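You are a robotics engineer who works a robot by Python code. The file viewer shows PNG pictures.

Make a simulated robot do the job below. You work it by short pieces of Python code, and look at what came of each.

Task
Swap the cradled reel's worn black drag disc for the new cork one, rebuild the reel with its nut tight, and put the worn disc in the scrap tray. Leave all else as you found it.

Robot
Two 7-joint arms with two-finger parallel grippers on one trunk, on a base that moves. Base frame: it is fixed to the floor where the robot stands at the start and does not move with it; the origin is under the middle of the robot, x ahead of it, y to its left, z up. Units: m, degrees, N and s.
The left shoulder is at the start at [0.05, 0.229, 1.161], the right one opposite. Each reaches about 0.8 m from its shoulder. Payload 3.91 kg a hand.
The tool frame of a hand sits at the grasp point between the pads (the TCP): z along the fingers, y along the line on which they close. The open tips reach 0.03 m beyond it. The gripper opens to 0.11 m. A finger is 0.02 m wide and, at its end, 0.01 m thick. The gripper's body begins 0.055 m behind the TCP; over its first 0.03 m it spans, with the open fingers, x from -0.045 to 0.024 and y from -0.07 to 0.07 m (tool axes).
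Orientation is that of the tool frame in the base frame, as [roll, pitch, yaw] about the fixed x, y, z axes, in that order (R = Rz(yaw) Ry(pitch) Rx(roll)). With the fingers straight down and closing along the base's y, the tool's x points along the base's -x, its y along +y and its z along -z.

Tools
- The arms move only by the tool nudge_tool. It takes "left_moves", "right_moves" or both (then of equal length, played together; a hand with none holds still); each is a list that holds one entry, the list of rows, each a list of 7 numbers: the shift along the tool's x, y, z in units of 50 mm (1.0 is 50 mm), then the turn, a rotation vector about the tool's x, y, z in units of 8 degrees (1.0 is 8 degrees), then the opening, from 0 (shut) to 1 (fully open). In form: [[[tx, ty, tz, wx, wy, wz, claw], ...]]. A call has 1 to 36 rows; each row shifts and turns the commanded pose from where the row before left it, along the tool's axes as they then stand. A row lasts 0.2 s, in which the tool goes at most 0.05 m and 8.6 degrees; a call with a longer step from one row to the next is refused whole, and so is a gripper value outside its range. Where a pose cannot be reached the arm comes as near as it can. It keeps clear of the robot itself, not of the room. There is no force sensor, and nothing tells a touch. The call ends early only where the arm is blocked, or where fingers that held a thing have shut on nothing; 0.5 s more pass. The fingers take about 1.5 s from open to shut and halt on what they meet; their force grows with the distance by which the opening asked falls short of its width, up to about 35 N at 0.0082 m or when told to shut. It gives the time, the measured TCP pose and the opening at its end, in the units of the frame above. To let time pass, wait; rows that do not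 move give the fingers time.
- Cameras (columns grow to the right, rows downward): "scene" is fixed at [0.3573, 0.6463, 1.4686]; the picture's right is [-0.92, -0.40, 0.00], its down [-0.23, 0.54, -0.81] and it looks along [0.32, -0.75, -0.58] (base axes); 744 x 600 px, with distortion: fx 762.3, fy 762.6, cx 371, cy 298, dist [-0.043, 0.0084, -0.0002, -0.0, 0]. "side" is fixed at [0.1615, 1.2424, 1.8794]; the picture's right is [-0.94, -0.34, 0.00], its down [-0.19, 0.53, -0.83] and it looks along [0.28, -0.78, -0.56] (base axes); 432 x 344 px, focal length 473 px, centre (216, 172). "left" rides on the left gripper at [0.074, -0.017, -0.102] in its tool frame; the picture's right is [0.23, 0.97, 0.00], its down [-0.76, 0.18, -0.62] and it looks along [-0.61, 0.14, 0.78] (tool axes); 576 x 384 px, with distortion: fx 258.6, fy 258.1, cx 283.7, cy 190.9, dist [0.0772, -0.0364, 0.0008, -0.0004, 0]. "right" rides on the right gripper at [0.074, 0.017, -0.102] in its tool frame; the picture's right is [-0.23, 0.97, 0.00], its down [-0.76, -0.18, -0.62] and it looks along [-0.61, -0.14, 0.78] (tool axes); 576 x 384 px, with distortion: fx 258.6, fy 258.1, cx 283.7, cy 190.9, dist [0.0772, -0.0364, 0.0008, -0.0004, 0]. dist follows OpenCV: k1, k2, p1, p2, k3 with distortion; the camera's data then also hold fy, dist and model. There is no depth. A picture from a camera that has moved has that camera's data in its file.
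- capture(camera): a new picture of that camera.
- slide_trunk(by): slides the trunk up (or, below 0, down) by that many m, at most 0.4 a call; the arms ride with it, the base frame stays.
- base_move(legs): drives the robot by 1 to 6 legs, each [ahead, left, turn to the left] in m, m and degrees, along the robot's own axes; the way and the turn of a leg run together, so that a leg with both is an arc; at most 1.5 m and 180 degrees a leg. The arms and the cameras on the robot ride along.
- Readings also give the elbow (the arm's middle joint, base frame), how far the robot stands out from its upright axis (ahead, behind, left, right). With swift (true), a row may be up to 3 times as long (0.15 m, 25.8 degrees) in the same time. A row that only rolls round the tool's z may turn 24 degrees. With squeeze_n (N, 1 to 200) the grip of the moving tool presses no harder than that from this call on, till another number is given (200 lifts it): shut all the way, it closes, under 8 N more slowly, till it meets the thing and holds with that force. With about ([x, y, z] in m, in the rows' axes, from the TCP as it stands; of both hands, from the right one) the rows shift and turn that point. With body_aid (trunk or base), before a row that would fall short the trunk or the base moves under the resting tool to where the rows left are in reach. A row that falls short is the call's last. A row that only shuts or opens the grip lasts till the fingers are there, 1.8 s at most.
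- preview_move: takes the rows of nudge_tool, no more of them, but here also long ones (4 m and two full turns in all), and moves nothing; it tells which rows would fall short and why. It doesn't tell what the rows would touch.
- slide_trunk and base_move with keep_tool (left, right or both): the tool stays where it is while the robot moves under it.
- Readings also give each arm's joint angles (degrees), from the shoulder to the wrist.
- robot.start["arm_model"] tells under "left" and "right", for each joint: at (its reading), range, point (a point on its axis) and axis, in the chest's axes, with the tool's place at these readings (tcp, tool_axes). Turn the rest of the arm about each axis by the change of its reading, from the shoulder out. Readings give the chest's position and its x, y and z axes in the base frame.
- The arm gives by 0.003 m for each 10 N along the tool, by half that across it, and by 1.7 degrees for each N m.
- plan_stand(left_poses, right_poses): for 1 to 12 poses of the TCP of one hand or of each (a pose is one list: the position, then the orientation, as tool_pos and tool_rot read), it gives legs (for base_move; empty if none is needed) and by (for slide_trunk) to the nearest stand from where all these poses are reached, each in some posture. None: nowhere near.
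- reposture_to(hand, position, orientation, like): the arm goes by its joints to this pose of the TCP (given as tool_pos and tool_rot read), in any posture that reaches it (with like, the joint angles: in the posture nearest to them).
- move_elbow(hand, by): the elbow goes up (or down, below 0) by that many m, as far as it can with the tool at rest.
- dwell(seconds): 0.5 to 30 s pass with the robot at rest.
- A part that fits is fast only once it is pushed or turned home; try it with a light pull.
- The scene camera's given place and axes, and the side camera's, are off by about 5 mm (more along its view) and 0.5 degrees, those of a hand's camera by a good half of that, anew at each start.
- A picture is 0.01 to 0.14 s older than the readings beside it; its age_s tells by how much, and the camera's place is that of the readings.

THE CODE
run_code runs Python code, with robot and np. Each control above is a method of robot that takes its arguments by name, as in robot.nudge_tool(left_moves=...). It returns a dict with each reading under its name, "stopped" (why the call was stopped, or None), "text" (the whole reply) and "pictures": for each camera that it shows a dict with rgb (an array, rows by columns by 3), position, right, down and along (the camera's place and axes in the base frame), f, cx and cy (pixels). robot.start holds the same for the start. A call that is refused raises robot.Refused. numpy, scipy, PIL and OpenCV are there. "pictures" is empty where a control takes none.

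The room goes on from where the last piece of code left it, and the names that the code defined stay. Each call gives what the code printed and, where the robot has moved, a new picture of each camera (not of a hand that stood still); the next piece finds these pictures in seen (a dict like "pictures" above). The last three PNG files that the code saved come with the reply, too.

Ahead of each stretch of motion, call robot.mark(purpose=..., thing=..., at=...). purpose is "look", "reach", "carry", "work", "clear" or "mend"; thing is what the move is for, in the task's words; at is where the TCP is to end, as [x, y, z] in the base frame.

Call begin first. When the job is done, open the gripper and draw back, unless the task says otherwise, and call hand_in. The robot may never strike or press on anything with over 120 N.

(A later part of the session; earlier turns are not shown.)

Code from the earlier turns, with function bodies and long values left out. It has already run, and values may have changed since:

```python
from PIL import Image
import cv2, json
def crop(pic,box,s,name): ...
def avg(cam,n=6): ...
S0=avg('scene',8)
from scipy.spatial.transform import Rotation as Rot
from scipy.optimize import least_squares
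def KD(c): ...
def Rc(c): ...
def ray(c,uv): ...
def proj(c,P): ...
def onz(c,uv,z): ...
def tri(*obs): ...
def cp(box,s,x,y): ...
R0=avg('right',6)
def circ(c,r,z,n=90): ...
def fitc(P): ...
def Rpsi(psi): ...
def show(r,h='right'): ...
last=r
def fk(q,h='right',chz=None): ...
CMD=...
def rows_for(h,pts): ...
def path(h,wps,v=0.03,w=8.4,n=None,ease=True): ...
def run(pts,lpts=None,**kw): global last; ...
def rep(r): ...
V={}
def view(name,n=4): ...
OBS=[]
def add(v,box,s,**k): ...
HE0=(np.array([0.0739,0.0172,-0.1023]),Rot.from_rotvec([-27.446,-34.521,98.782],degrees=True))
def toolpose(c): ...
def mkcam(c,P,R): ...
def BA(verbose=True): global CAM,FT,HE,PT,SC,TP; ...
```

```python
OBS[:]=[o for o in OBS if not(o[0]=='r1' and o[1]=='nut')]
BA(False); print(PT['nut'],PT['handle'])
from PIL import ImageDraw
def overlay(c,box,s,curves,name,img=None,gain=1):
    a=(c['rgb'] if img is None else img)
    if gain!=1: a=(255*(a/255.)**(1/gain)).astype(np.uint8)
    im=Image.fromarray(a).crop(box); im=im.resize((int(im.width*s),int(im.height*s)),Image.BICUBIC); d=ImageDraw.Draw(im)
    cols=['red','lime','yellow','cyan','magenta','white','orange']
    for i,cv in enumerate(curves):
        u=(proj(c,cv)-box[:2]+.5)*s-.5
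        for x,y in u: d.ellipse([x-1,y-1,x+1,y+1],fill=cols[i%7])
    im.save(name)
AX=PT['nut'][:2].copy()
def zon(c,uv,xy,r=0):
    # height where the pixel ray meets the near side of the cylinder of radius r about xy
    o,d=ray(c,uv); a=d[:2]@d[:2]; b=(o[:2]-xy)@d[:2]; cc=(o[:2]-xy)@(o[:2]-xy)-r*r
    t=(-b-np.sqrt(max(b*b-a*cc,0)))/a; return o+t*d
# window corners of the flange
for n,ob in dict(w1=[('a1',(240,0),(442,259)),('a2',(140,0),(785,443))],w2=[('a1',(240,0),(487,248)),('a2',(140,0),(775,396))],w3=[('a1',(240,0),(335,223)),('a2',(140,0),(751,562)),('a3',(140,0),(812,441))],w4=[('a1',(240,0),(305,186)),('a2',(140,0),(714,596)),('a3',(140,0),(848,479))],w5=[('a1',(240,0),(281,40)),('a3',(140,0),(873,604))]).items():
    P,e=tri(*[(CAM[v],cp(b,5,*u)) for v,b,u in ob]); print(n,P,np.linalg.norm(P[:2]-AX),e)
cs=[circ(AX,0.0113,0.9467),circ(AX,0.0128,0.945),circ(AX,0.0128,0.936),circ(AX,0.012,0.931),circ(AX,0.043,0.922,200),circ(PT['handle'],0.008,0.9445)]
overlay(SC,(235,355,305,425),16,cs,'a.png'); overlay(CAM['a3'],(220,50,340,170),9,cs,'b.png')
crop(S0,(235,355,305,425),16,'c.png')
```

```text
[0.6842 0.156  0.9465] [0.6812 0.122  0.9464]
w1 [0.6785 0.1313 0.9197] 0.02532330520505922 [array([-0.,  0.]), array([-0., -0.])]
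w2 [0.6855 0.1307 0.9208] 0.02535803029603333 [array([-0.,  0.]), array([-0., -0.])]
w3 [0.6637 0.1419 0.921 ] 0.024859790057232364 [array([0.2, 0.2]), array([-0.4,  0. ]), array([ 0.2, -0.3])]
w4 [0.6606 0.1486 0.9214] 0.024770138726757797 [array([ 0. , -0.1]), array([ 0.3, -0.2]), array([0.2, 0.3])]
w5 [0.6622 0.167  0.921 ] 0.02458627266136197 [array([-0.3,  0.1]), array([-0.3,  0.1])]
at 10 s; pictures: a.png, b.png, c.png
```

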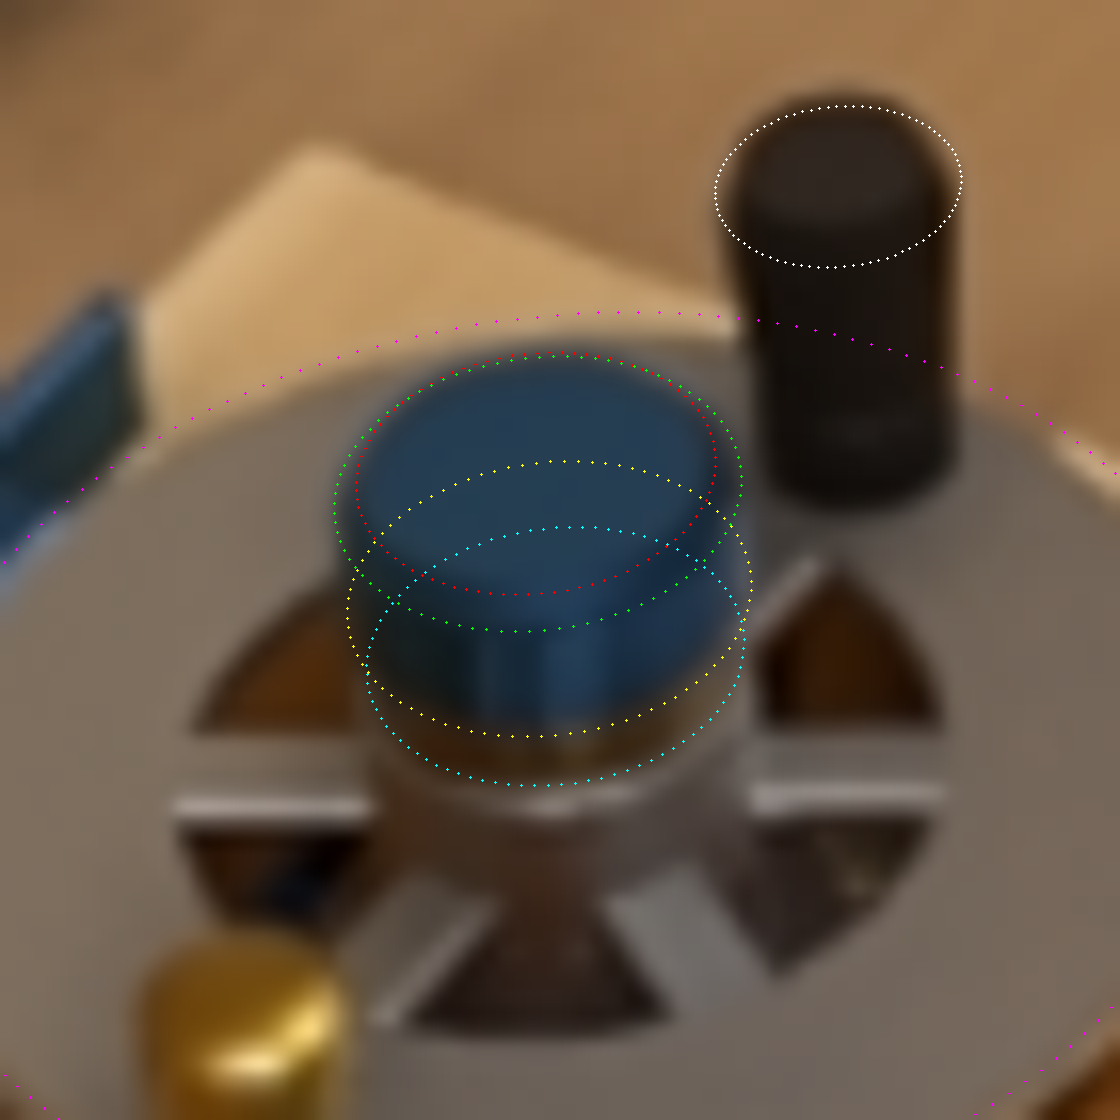

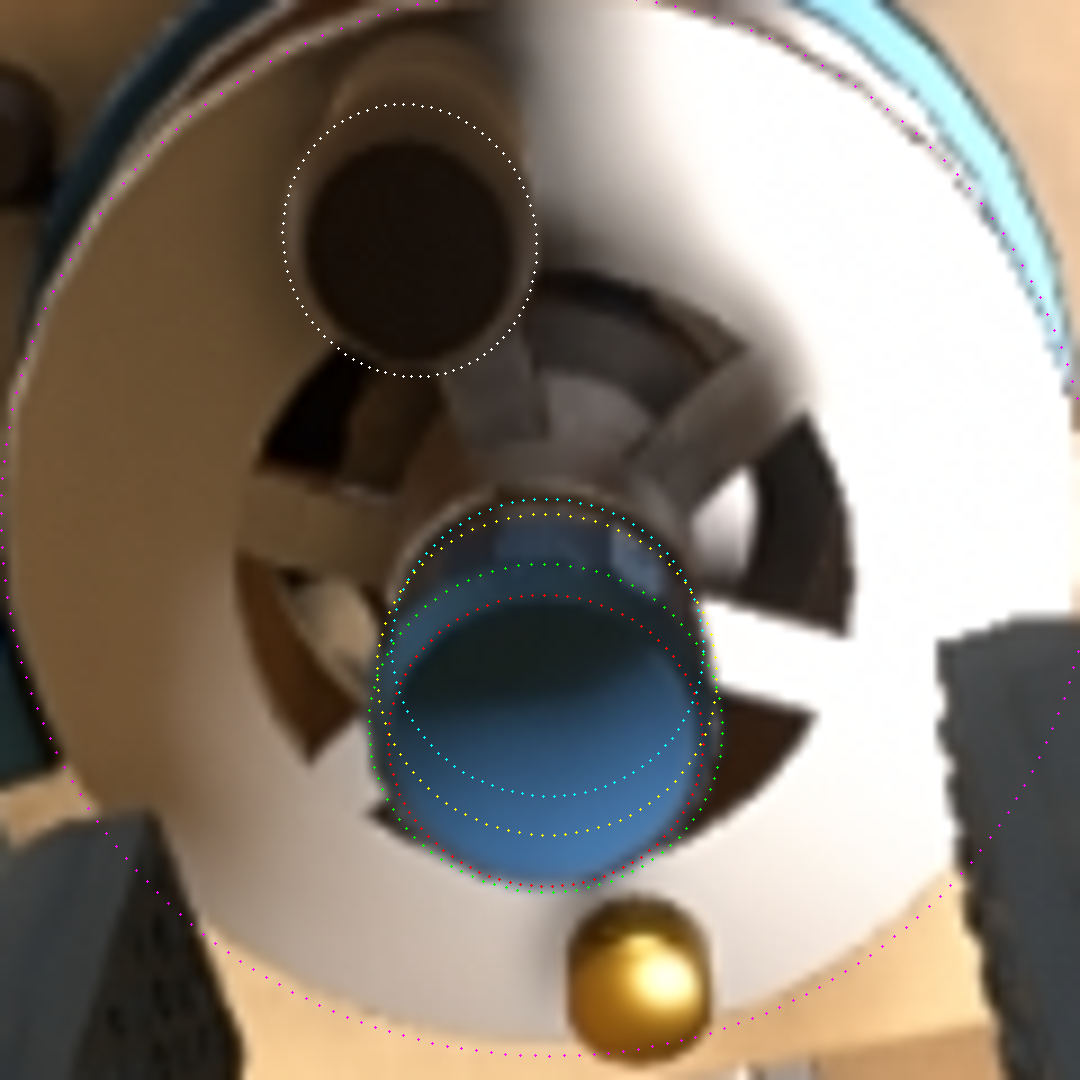

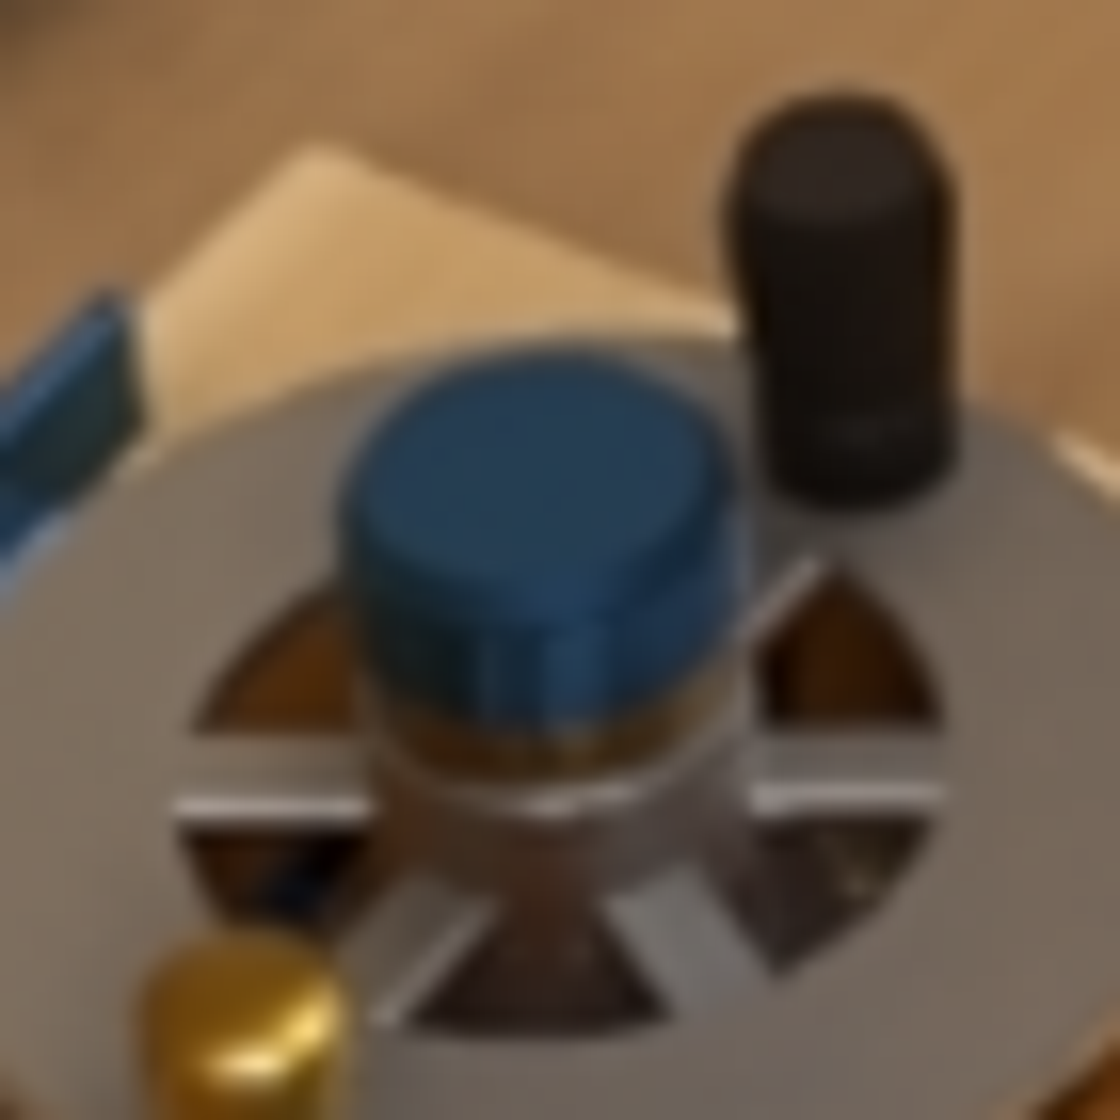

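```python
def grip(g,n=1,**kw):
    c=CMD['right']; return run([(c['p'],c['psi'],g)]*n,**kw)
def cam_now(c):
    P,R=toolpose(c); return mkcam(c,P+R.apply(HE[0]),R*HE[1])
def snap(name,sbox=(215,335,335,465),ss=8,hbox=(190,60,380,220),hs=6):
    c=view(name); s=avg('scene',4); c['scene']=s['rgb']; crop(s,sbox,ss,'a.png'); crop(c,hbox,hs,'b.png'); return c
robot.mark(purpose='reach',thing="reel's nut",at=[0.6845,0.156,0.9655])
pts=path('right',[(0.6845,0.156,0.9655,-276,0.038)],v=0.008)
pts+=[(pts[-1][0],-276,0.0)]
run(pts); c=snap('n0')
```

```text
t11.9 cmd [0.6845 0.156  0.9655] -276.0 | read-cmd mm [-0.8 -1.1  0. ] fk-cmd [ 0.3 -0.8  1. ] rot err [ 0.1  0.3 -0.1] [ 0.2  0.2 -0.1] gap 0.0251 q [102.4, 7.0, -108.5, 77.9, -73.7, 76.4, 163.1] chz 1.1599 [-0.381, 0.122]
at 12 s; pictures: scene, right, side, a.png, b.png
```

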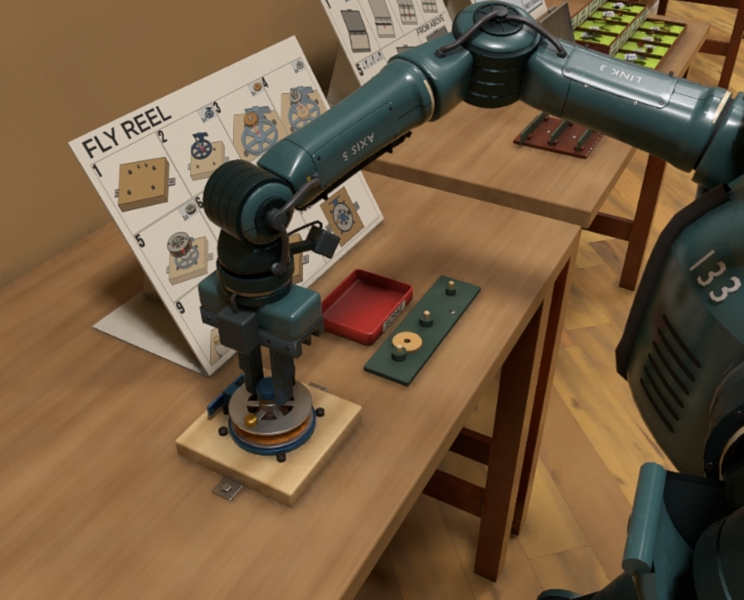

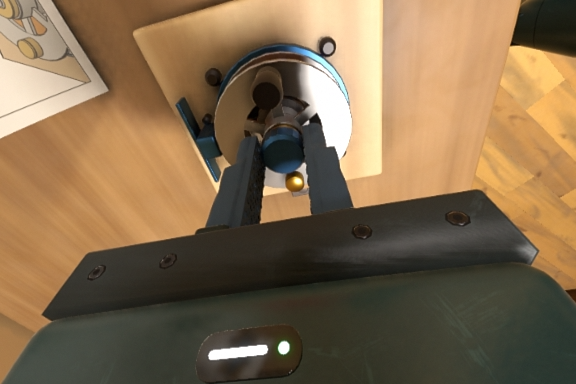

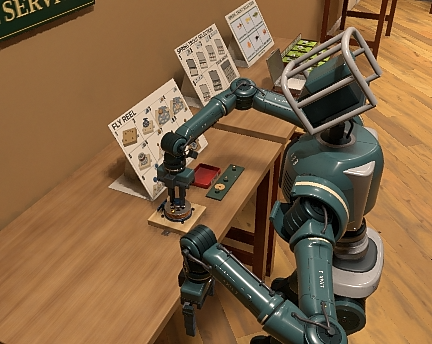

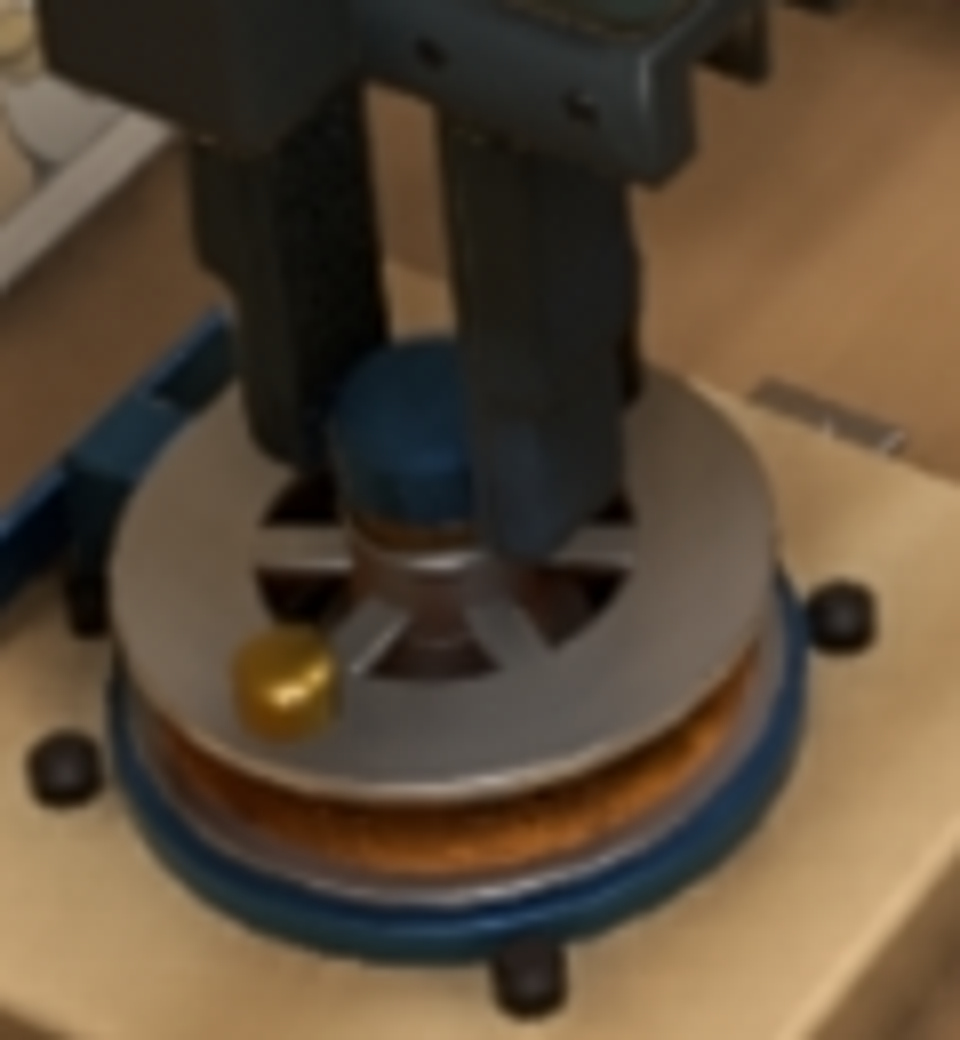

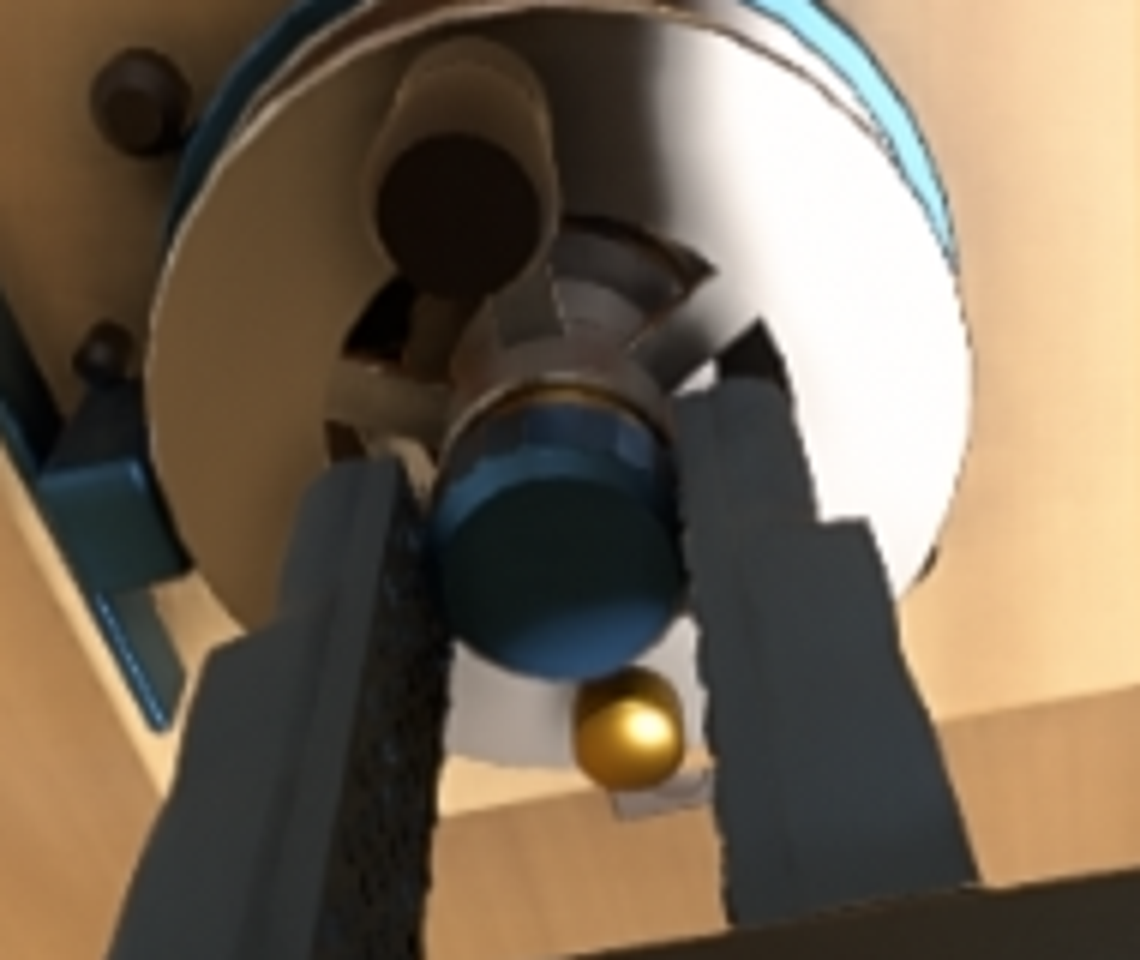

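```python
def toolcam(c): return mkcam(c,HE[0],HE[1])
tc=toolcam(c); print('nut in tool',onz(tc,cp((190,60),6,560,577),0.019), 'world',onz(cam_now(c),cp((190,60),6,560,577),0.9465))
robot.mark(purpose='work',thing="reel's nut",at=[0.6845,0.1562,0.9658])
run(path('right',[(0.6845,0.1562,0.9658,-216,0)])); c=snap('n1')
```

```text
nut in tool [-0.0002  0.0001  0.019 ] world [0.6839 0.1552 0.9465]
t13.9 cmd [0.6845 0.1562 0.9658] -216.0 | read-cmd mm [-0.3 -0.5 -1.4] fk-cmd [-0.8  0.3  0.8] rot err [-0.2  0.3  0. ] [-0.2  0.1  0. ] gap 0.0234 q [99.6, 7.5, -104.4, 77.9, -77.7, 79.6, 104.1] chz 1.1599 [-0.381, 0.122]
at 14 s; pictures: scene, right, side, a.png, b.png
```

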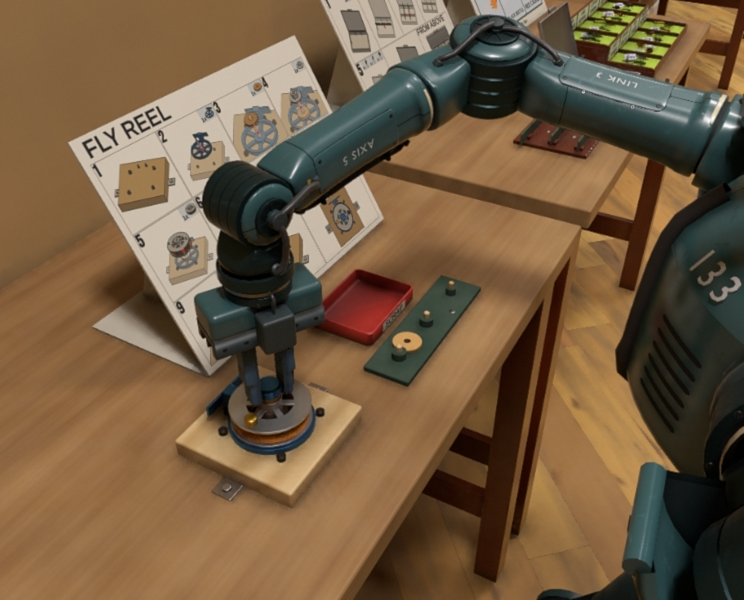

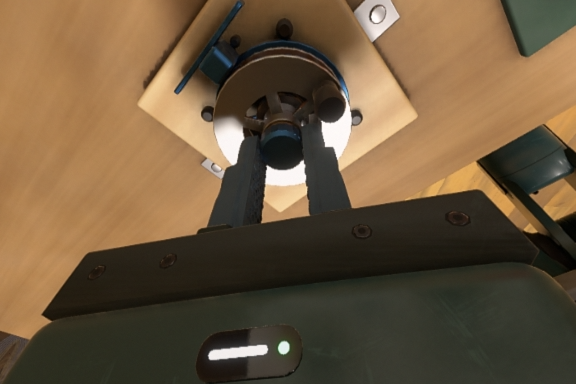

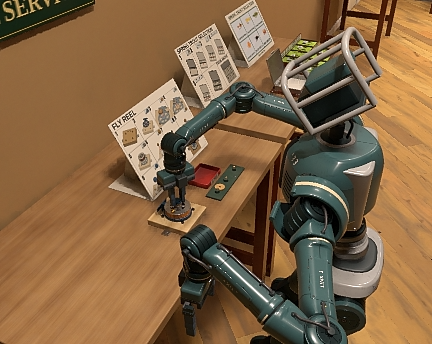

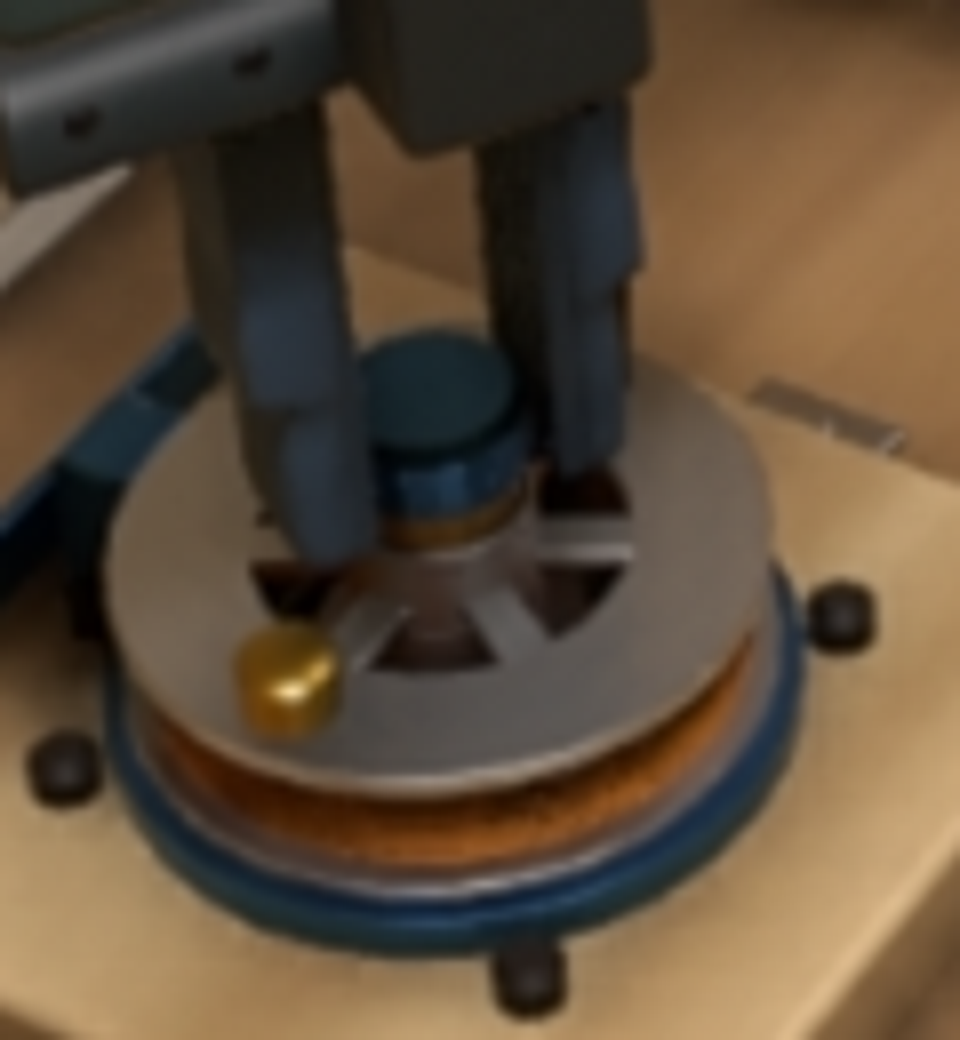

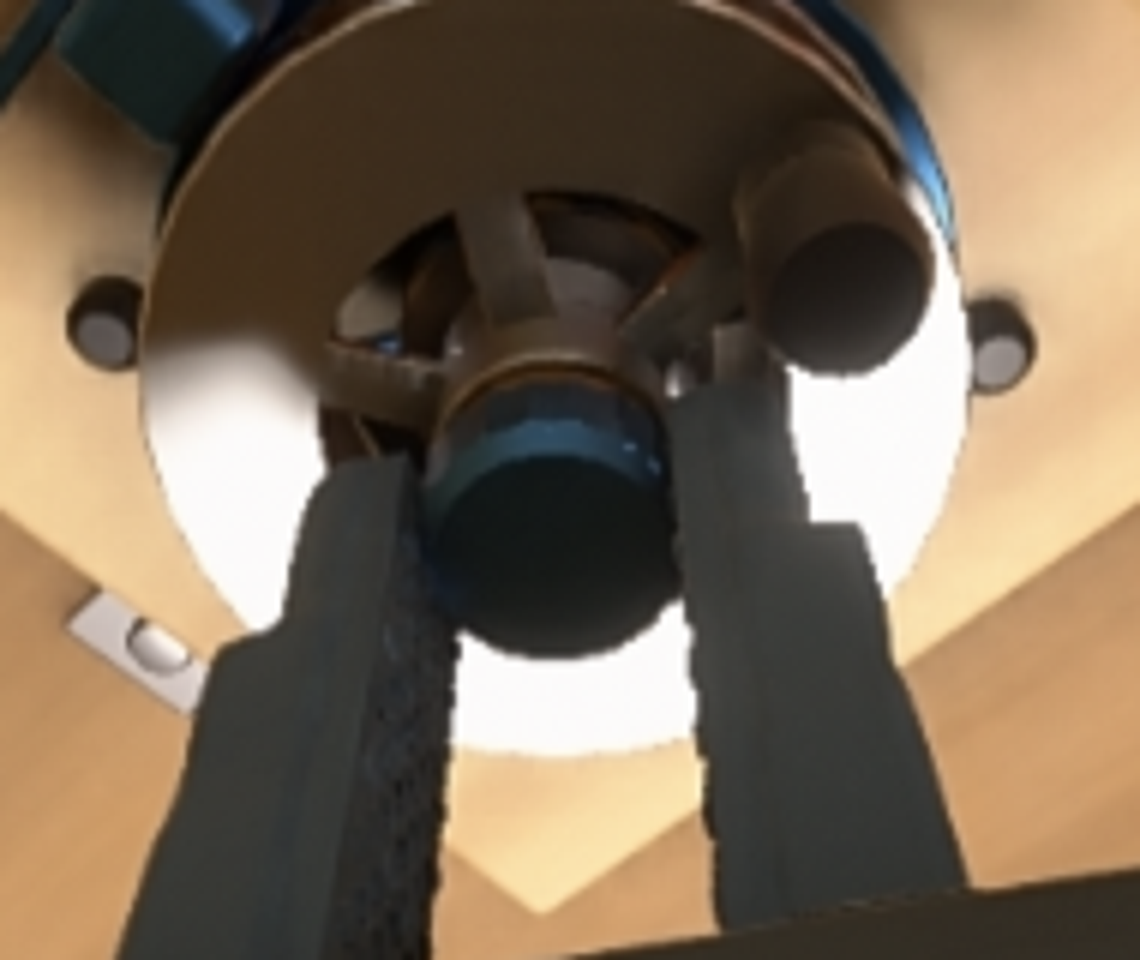

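```python
from scipy.ndimage import map_coordinates, gaussian_filter
def edges(c,P,rng=2.0,img=None):
    im=(c['rgb'] if img is None else img).astype(float)
    u=proj(c,P); t=np.gradient(u,axis=0); n=np.c_[t[:,1],-t[:,0]]; n/=np.linalg.norm(n,axis=1)[:,None]
    s=np.arange(-rng-0.6,rng+0.61,0.1); Q=u[:,None,:]+s[None,:,None]*n[:,None,:]
    I=np.stack([map_coordinates(gaussian_filter(im[...,k],0.5),[Q[...,1],Q[...,0]],order=3,mode='nearest') for k in range(3)],-1)
    g=np.linalg.norm(I[:,12:]-I[:,:-12],axis=-1); k=g.argmax(1); ok=(k>0)&(k<g.shape[1]-1)
    return u+s[6:-6][k][:,None]*n,g.max(1),ok
def backz(c,U,z):
    K,D=KD(c); n=cv2.undistortPoints(np.array(U,float)[:,None,:],K,D)[:,0]; d=np.c_[n,np.ones(len(n))]@Rc(c)
    return c['position']+d*((z-c['position'][2])/d[:,2])[:,None]
def fitcirc(c,xy,r,z,arcs=[(0,360)],rng=2.0,fixr=False,img=None,gmin=6,it=3):
    xy=np.array(xy[:2],float)
    for i in range(it):
        U=[]
        for a,b in arcs:
            t=np.radians(np.linspace(a,b,max(5,int(abs(b-a)/4)))); P=np.c_[xy[0]+r*np.cos(t),xy[1]+r*np.sin(t),np.full(len(t),z)]
            u,g,ok=edges(c,P,rng if i==0 else min(rng,1.0),img); U.append(u[ok&(g>gmin)])
        U=np.concatenate(U); Q=backz(c,U,z)[:,:2]*1e3
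        f=lambda x: np.linalg.norm(Q-x[:2],axis=1)-(r*1e3 if fixr else x[2])
        s=least_squares(f,np.r_[xy*1e3,r*1e3],loss='cauchy',f_scale=0.15); xy=s.x[:2]*1e-3
        if not fixr: r=s.x[2]*1e-3
    return np.round(xy*1e3,2),round(r*1e3,2),len(U),round(float(np.median(np.abs(s.fun))),2)
for k,u in [('n0',(560,577)),('n1',(560,556))]:
    c=V[k]; tc=toolcam(c); g=onz(tc,cp((190,60),6,*u),0.019); print(k,g,fitcirc(tc,g,0.011,0.019,arcs=[(-60,60),(160,200)]))
    cw=cam_now(c); print('  pose-cmd',toolpose(c)[0]-c['cmd']['p'],'nut world',onz(cw,cp((190,60),6,*u),0.9465))
cw=cam_now(V['n1']); print(onz(cw,cp((190,60),6,104,338),PT['pinBR'][2]),onz(cw,cp((190,60),6,999,361),PT['pinFR'][2])-PT['pinFR'],onz(cw,cp((190,60),6,160,648),PT['boltL'][2])-PT['boltL'])
cw=cam_now(V['n0']); print(onz(cw,cp((190,60),6,131,120),PT['pinBR'][2])-PT['pinBR'])
for k,im in [('S0',S0['rgb']),('n0',V['n0']['scene']),('n1',V['n1']['scene'])]:
    print(k,fitcirc(SC,AX,0.042,0.921,arcs=[(-20,230)],img=im),fitcirc(SC,AX,0.046,0.893,arcs=[(55,120),(145,200)],img=im,fixr=True))
def gam(a,g=2.0): return (255*(a/255.)**(1/g)).astype(np.uint8)
crop(gam(np.hstack([V['n0']['rgb'][110:180,250:320],V['n1']['rgb'][110:180,250:320]])),(0,0,140,70),11,'a.png')
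```

```text
n0 [-0.0002  0.0001  0.019 ] (array([-1.03, -0.06]), np.float64(11.2), 37, 0.05)
  pose-cmd [-0.0005 -0.0009 -0.0002] nut world [0.6839 0.1552 0.9465]
n1 [0.002  0.0006 0.019 ] (array([ 1.45, -0.1 ]), np.float64(10.99), 39, 0.05)
  pose-cmd [-0.0005 -0.0003 -0.0007] nut world [0.6853 0.154  0.9465]
[0.7252 0.1875 0.8995] [ 0.0006 -0.0004  0.    ] [0.0006 0.0001 0.    ]
[0.0004 0.0001 0.    ]
S0 (array([684.76, 155.78]), np.float64(42.76), 30, 0.1) (array([684.27, 156.35]), 46.0, 29, 0.17)
n0 (array([684.41, 155.56]), np.float64(42.72), 47, 0.17) (array([683.76, 156.34]), 46.0, 29, 0.15)
n1 (array([684.12, 156.78]), np.float64(43.41), 59, 0.22) (array([684.82, 155.62]), 46.0, 29, 0.15)
at 14 s; pictures: a.png
```

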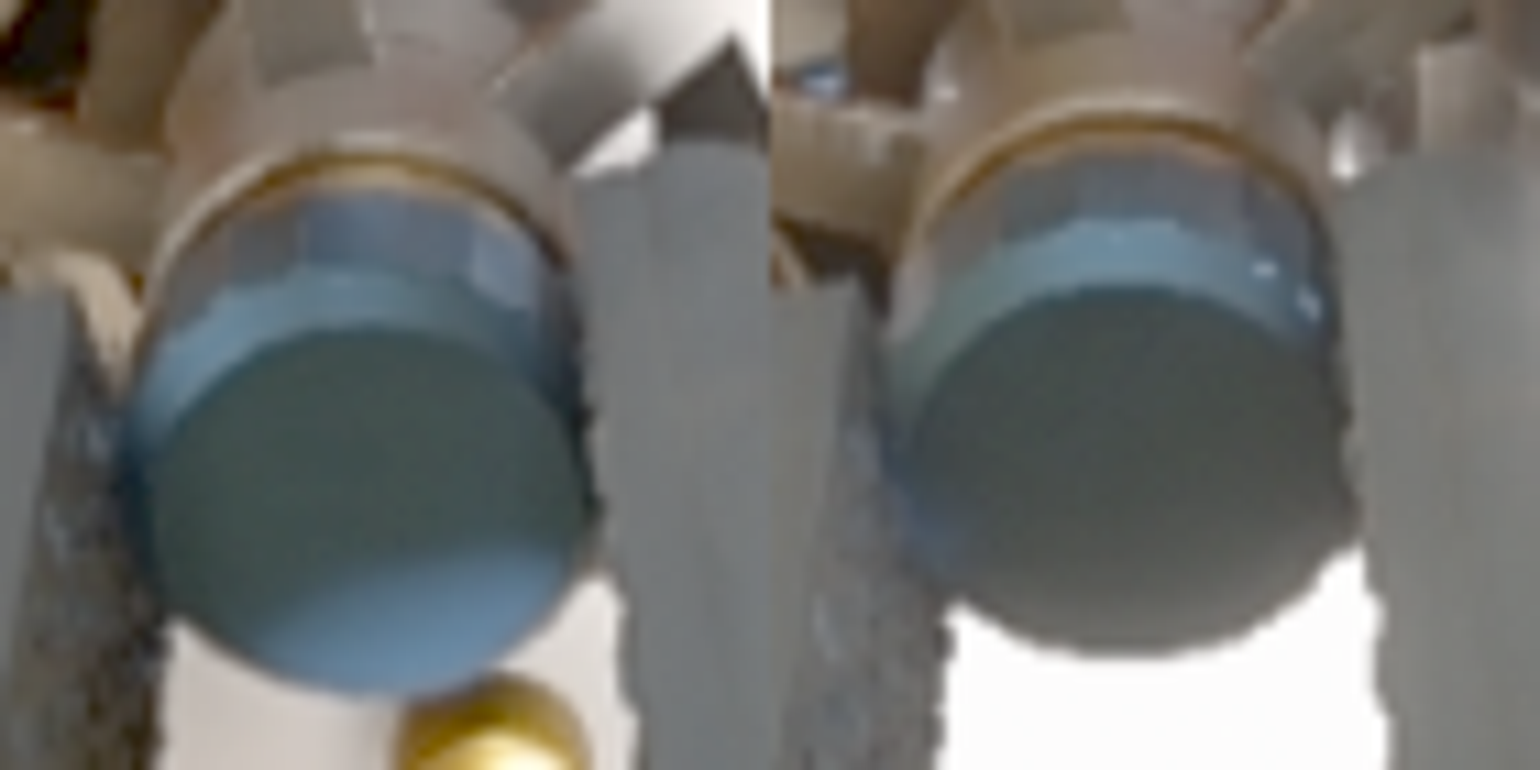

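```python
BIAS=np.array([0.0004,0.0003,0.0])
def screw(psi1,z1,off,ctr,g=0.0,w=8.4,blend=4):
    c=CMD['right']; n=int(np.ceil(abs(psi1-c['psi'])/w)); off=np.r_[off[0],off[1],0]
    c0=(c['p']+Rpsi(c['psi']).apply(off))[:2]; c1=np.array(ctr[:2])+BIAS[:2]; out=[]
    for i in range(1,n+1):
        s=c['psi']+(psi1-c['psi'])*i/n; cc=c0+(c1-c0)*min(1,i/blend)
        out.append((np.r_[cc,c['p'][2]+(z1-c['p'][2])*i/n]-Rpsi(s).apply(off),s,g))
    return out
AX=np.array([0.6843,0.1559])
pts=screw(50,0.9675,(0.00145,-0.0001),AX)
print(robot.preview_move(right_moves=[rows_for('right',pts)])['text'])
robot.mark(purpose='work',thing="reel's nut",at=[float(x) for x in pts[-1][0]])
run(pts); c=snap('n2')
print(fitcirc(toolcam(c),(0.0015,0),0.011,0.019,arcs=[(-60,60),(160,200)],rng=3))
```

```text
every row is in reach
t20.6 cmd [0.6856 0.1574 0.9675] 50.0 | read-cmd mm [-1.  -1.4 -0.5] fk-cmd [-0.4 -0.5  0.1] rot err [-0.1  0.2  0.1] [-0.1  0.2  0. ] gap 0.0234 q [92.8, 8.5, -94.6, 77.4, -86.2, 86.7, -161.3] chz 1.1603 [-0.381, 0.122]
(array([ 1.49, -0.08]), np.float64(11.02), 32, 0.01)
at 21 s; pictures: scene, right, side, a.png, b.png
```

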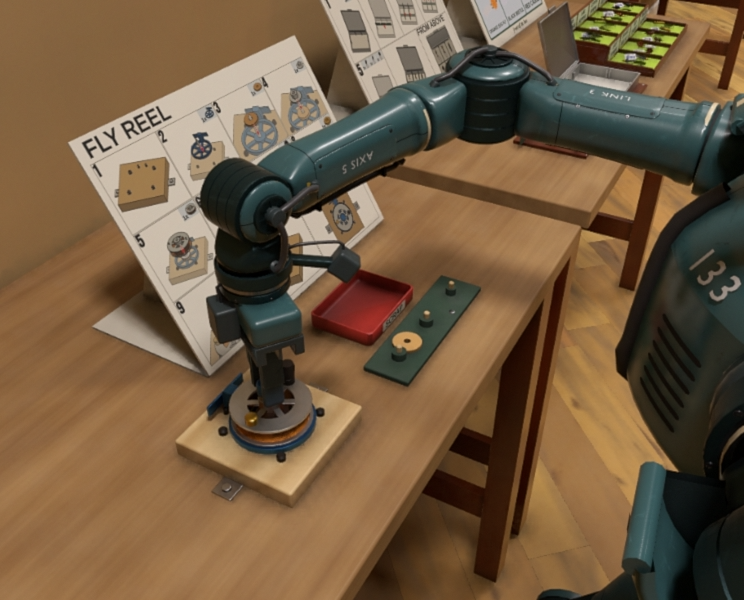

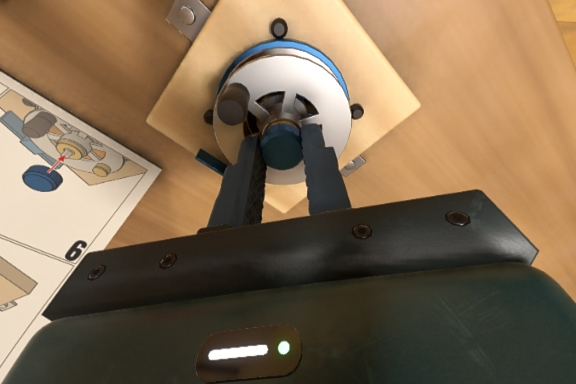

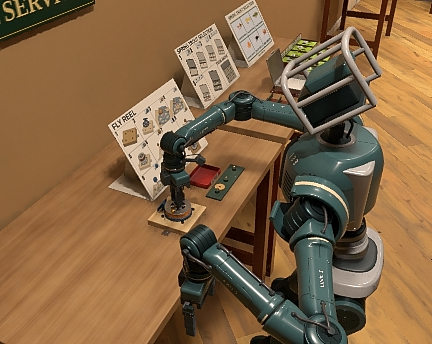

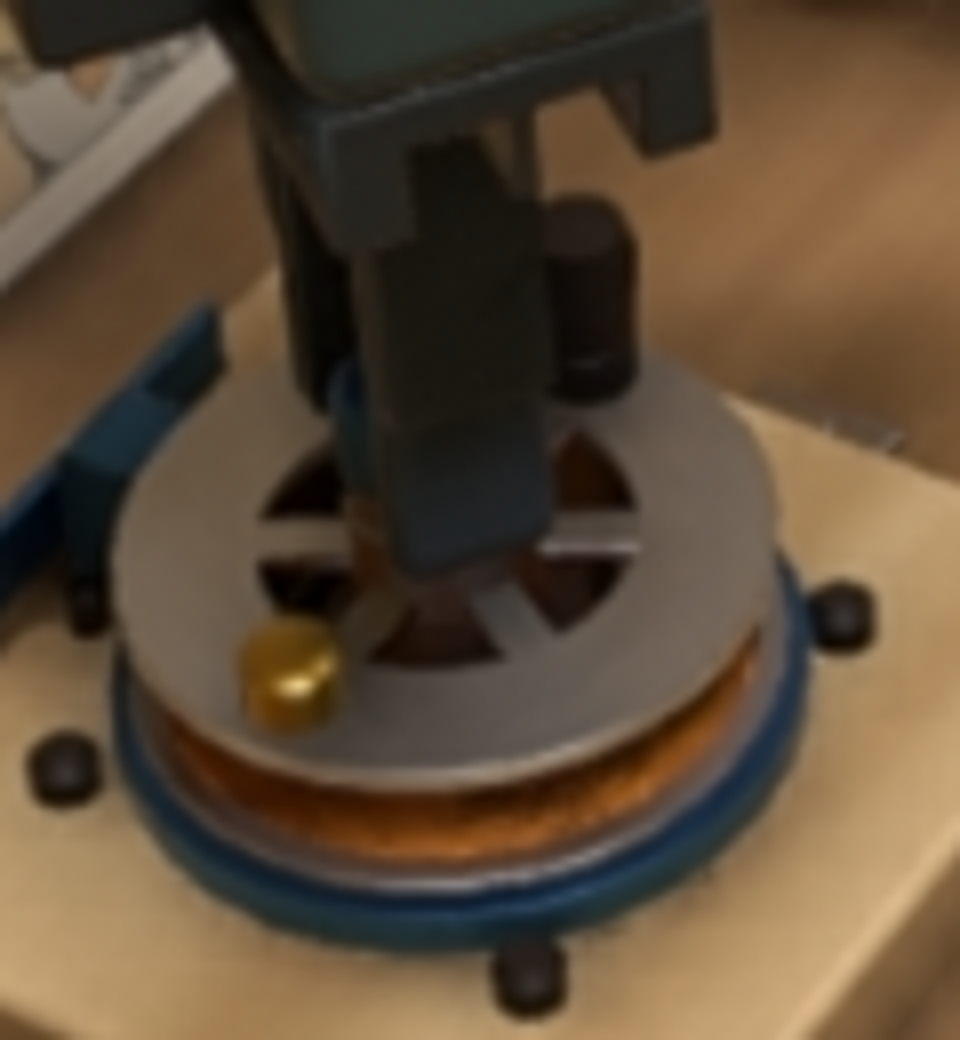

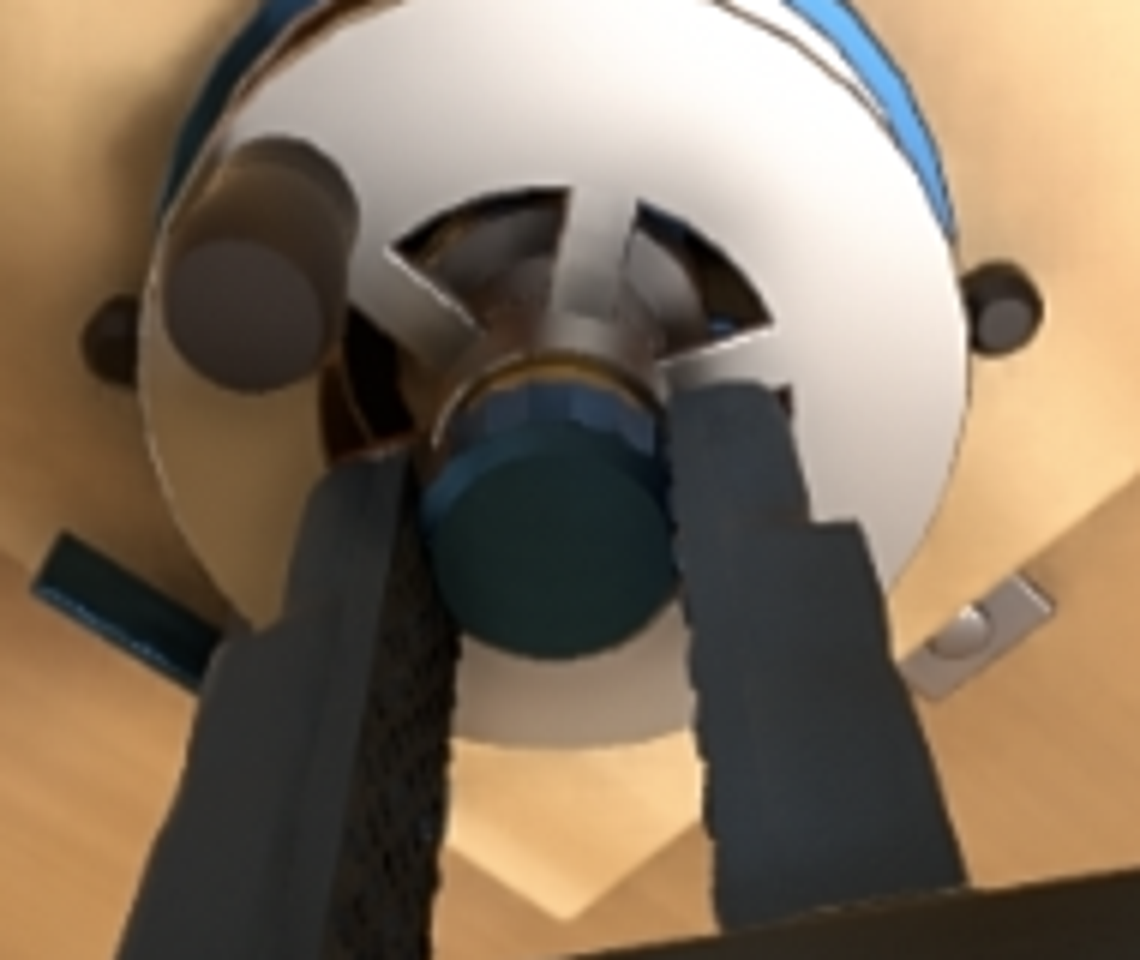

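```python
for k,nx in [('n0',-1.03),('n1',1.45),('n2',1.49)]:
    c=V[k]; tc=toolcam(c)
    for z in [0.0445,0.046]:
        print(k,nx,z,fitcirc(tc,(nx*1e-3,0),0.0425,z,arcs=[(70,105),(168,195),(250,290)],rng=2.5),fitcirc(tc,(nx*1e-3,0),0.025,z,arcs=[(-80,50)],rng=2.5,fixr=True))
    print('   pose',toolpose(c)[0])
def shift(a,b,box):
    x0,y0,x1,y1=box; A=gaussian_filter(a.astype(float),(.7,.7,0)); Bm=gaussian_filter(b.astype(float),(.7,.7,0))
    yy,xx=np.mgrid[y0:y1,x0:x1]
    def f(x):
        Bs=np.stack([map_coordinates(Bm[y0-8:y1+8,x0-8:x1+8,k],[yy-y0+8+x[1],xx-x0+8+x[0]],order=3) for k in range(3)],-1)
        return (Bs*x[2]+x[3]-A[y0:y1,x0:x1]).ravel()
    return np.round(least_squares(f,[0.01,0.01,1,0],diff_step=None).x[:2],2)
for k in ['n0','n1','n2']:
    print(k,'frame front',shift(S0['rgb'],V[k]['scene'],(240,445,275,460)),'frame right',shift(S0['rgb'],V[k]['scene'],(295,425,320,452)),'foot',shift(S0['rgb'],V[k]['scene'],(202,395,220,420)),'cw',shift(S0['rgb'],V[k]['scene'],(241,410,260,430)),'ref',shift(S0['rgb'],V[k]['scene'],(205,470,250,505)))
```

```text
n0 -1.03 0.0445 (array([-0.27, -0.32]), np.float64(42.8), 19, 0.12) (array([-0.47, -0.07]), 25.0, 23, 0.07)
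n0 -1.03 0.046 (array([-0.96, -0.5 ]), np.float64(43.23), 20, 0.15) (array([-0.88, -0.28]), 25.0, 23, 0.06)
   pose [0.684  0.1551 0.9653]
n1 1.45 0.0445 (array([ 1.73, -0.1 ]), np.float64(42.59), 23, 0.09) (array([ 1.78, -0.07]), 25.0, 27, 0.06)
n1 1.45 0.046 (array([ 1.02, -0.29]), np.float64(43.02), 23, 0.07) (array([ 1.37, -0.32]), 25.0, 28, 0.07)
   pose [0.684  0.1559 0.9651]
n2 1.49 0.0445 (array([ 2.66, -0.27]), np.float64(42.53), 23, 0.11) (array([2.02, 0.17]), 25.0, 24, 0.11)
n2 1.49 0.046 (array([ 1.98, -0.43]), np.float64(42.95), 23, 0.11) (array([ 1.59, -0.14]), 25.0, 26, 0.06)
   pose [0.6852 0.1563 0.9669]
n0 frame front [0.42 0.16] frame right [ 0.62 -0.01] foot [ 0.7  -0.17] cw [0.28 0.42] ref [-0.07  0.03]
n1 frame front [-0.18 -0.7 ] frame right [ 0.02 -0.81] foot [-0.1   0.62] cw [0.43 0.06] ref [-0.08  0.  ]
n2 frame front [ 0.47 -1.18] frame right [ 0.44 -1.01] foot [ 0.53 -0.23] cw [ 1.06 -0.64] ref [-0.06  0.02]
at 21 s; pictures: none, as the robot has not moved
```

```python
def dz(d,v=0.004,g=None,**kw):
    c=CMD['right']; return run(path('right',[(c['p'][0],c['p'][1],c['p'][2]+d,c['psi'],c['g'] if g is None else g)],v=v),**kw)
def reelshift(im,ref=None):
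    ref=S0['rgb'] if ref is None else ref
    print('frame front',shift(ref,im,(240,445,275,460)),'right',shift(ref,im,(295,425,320,452)),'foot',shift(ref,im,(202,395,220,420)))
robot.mark(purpose='work',thing="reel's nut",at=[0.6856,0.1574,0.9695])
dz(0.002); c=snap('n3'); reelshift(c['scene'])
print(fitcirc(toolcam(c),(1.5e-3,0),0.025,0.046,arcs=[(-80,50)],rng=2.5,fixr=True))
```

```text
t21.1 cmd [0.6856 0.1574 0.9695] 50.0 | read-cmd mm [-1.5 -1.6  0.6] fk-cmd [-0.8 -0.7  0.6] rot err [ 0.1  0.  -0.1] [ 0.2  0.  -0. ] gap 0.0234 q [93.0, 8.8, -94.4, 77.9, -86.2, 86.6, -161.0] chz 1.1603 [-0.381, 0.122]
frame front [ 0.31 -1.8 ] right [ 0.17 -1.27] foot [ 0.39 -1.04]
(array([ 1.58, -0.15]), 25.0, 26, 0.06)
at 21 s; pictures: scene, side, a.png, b.png
```

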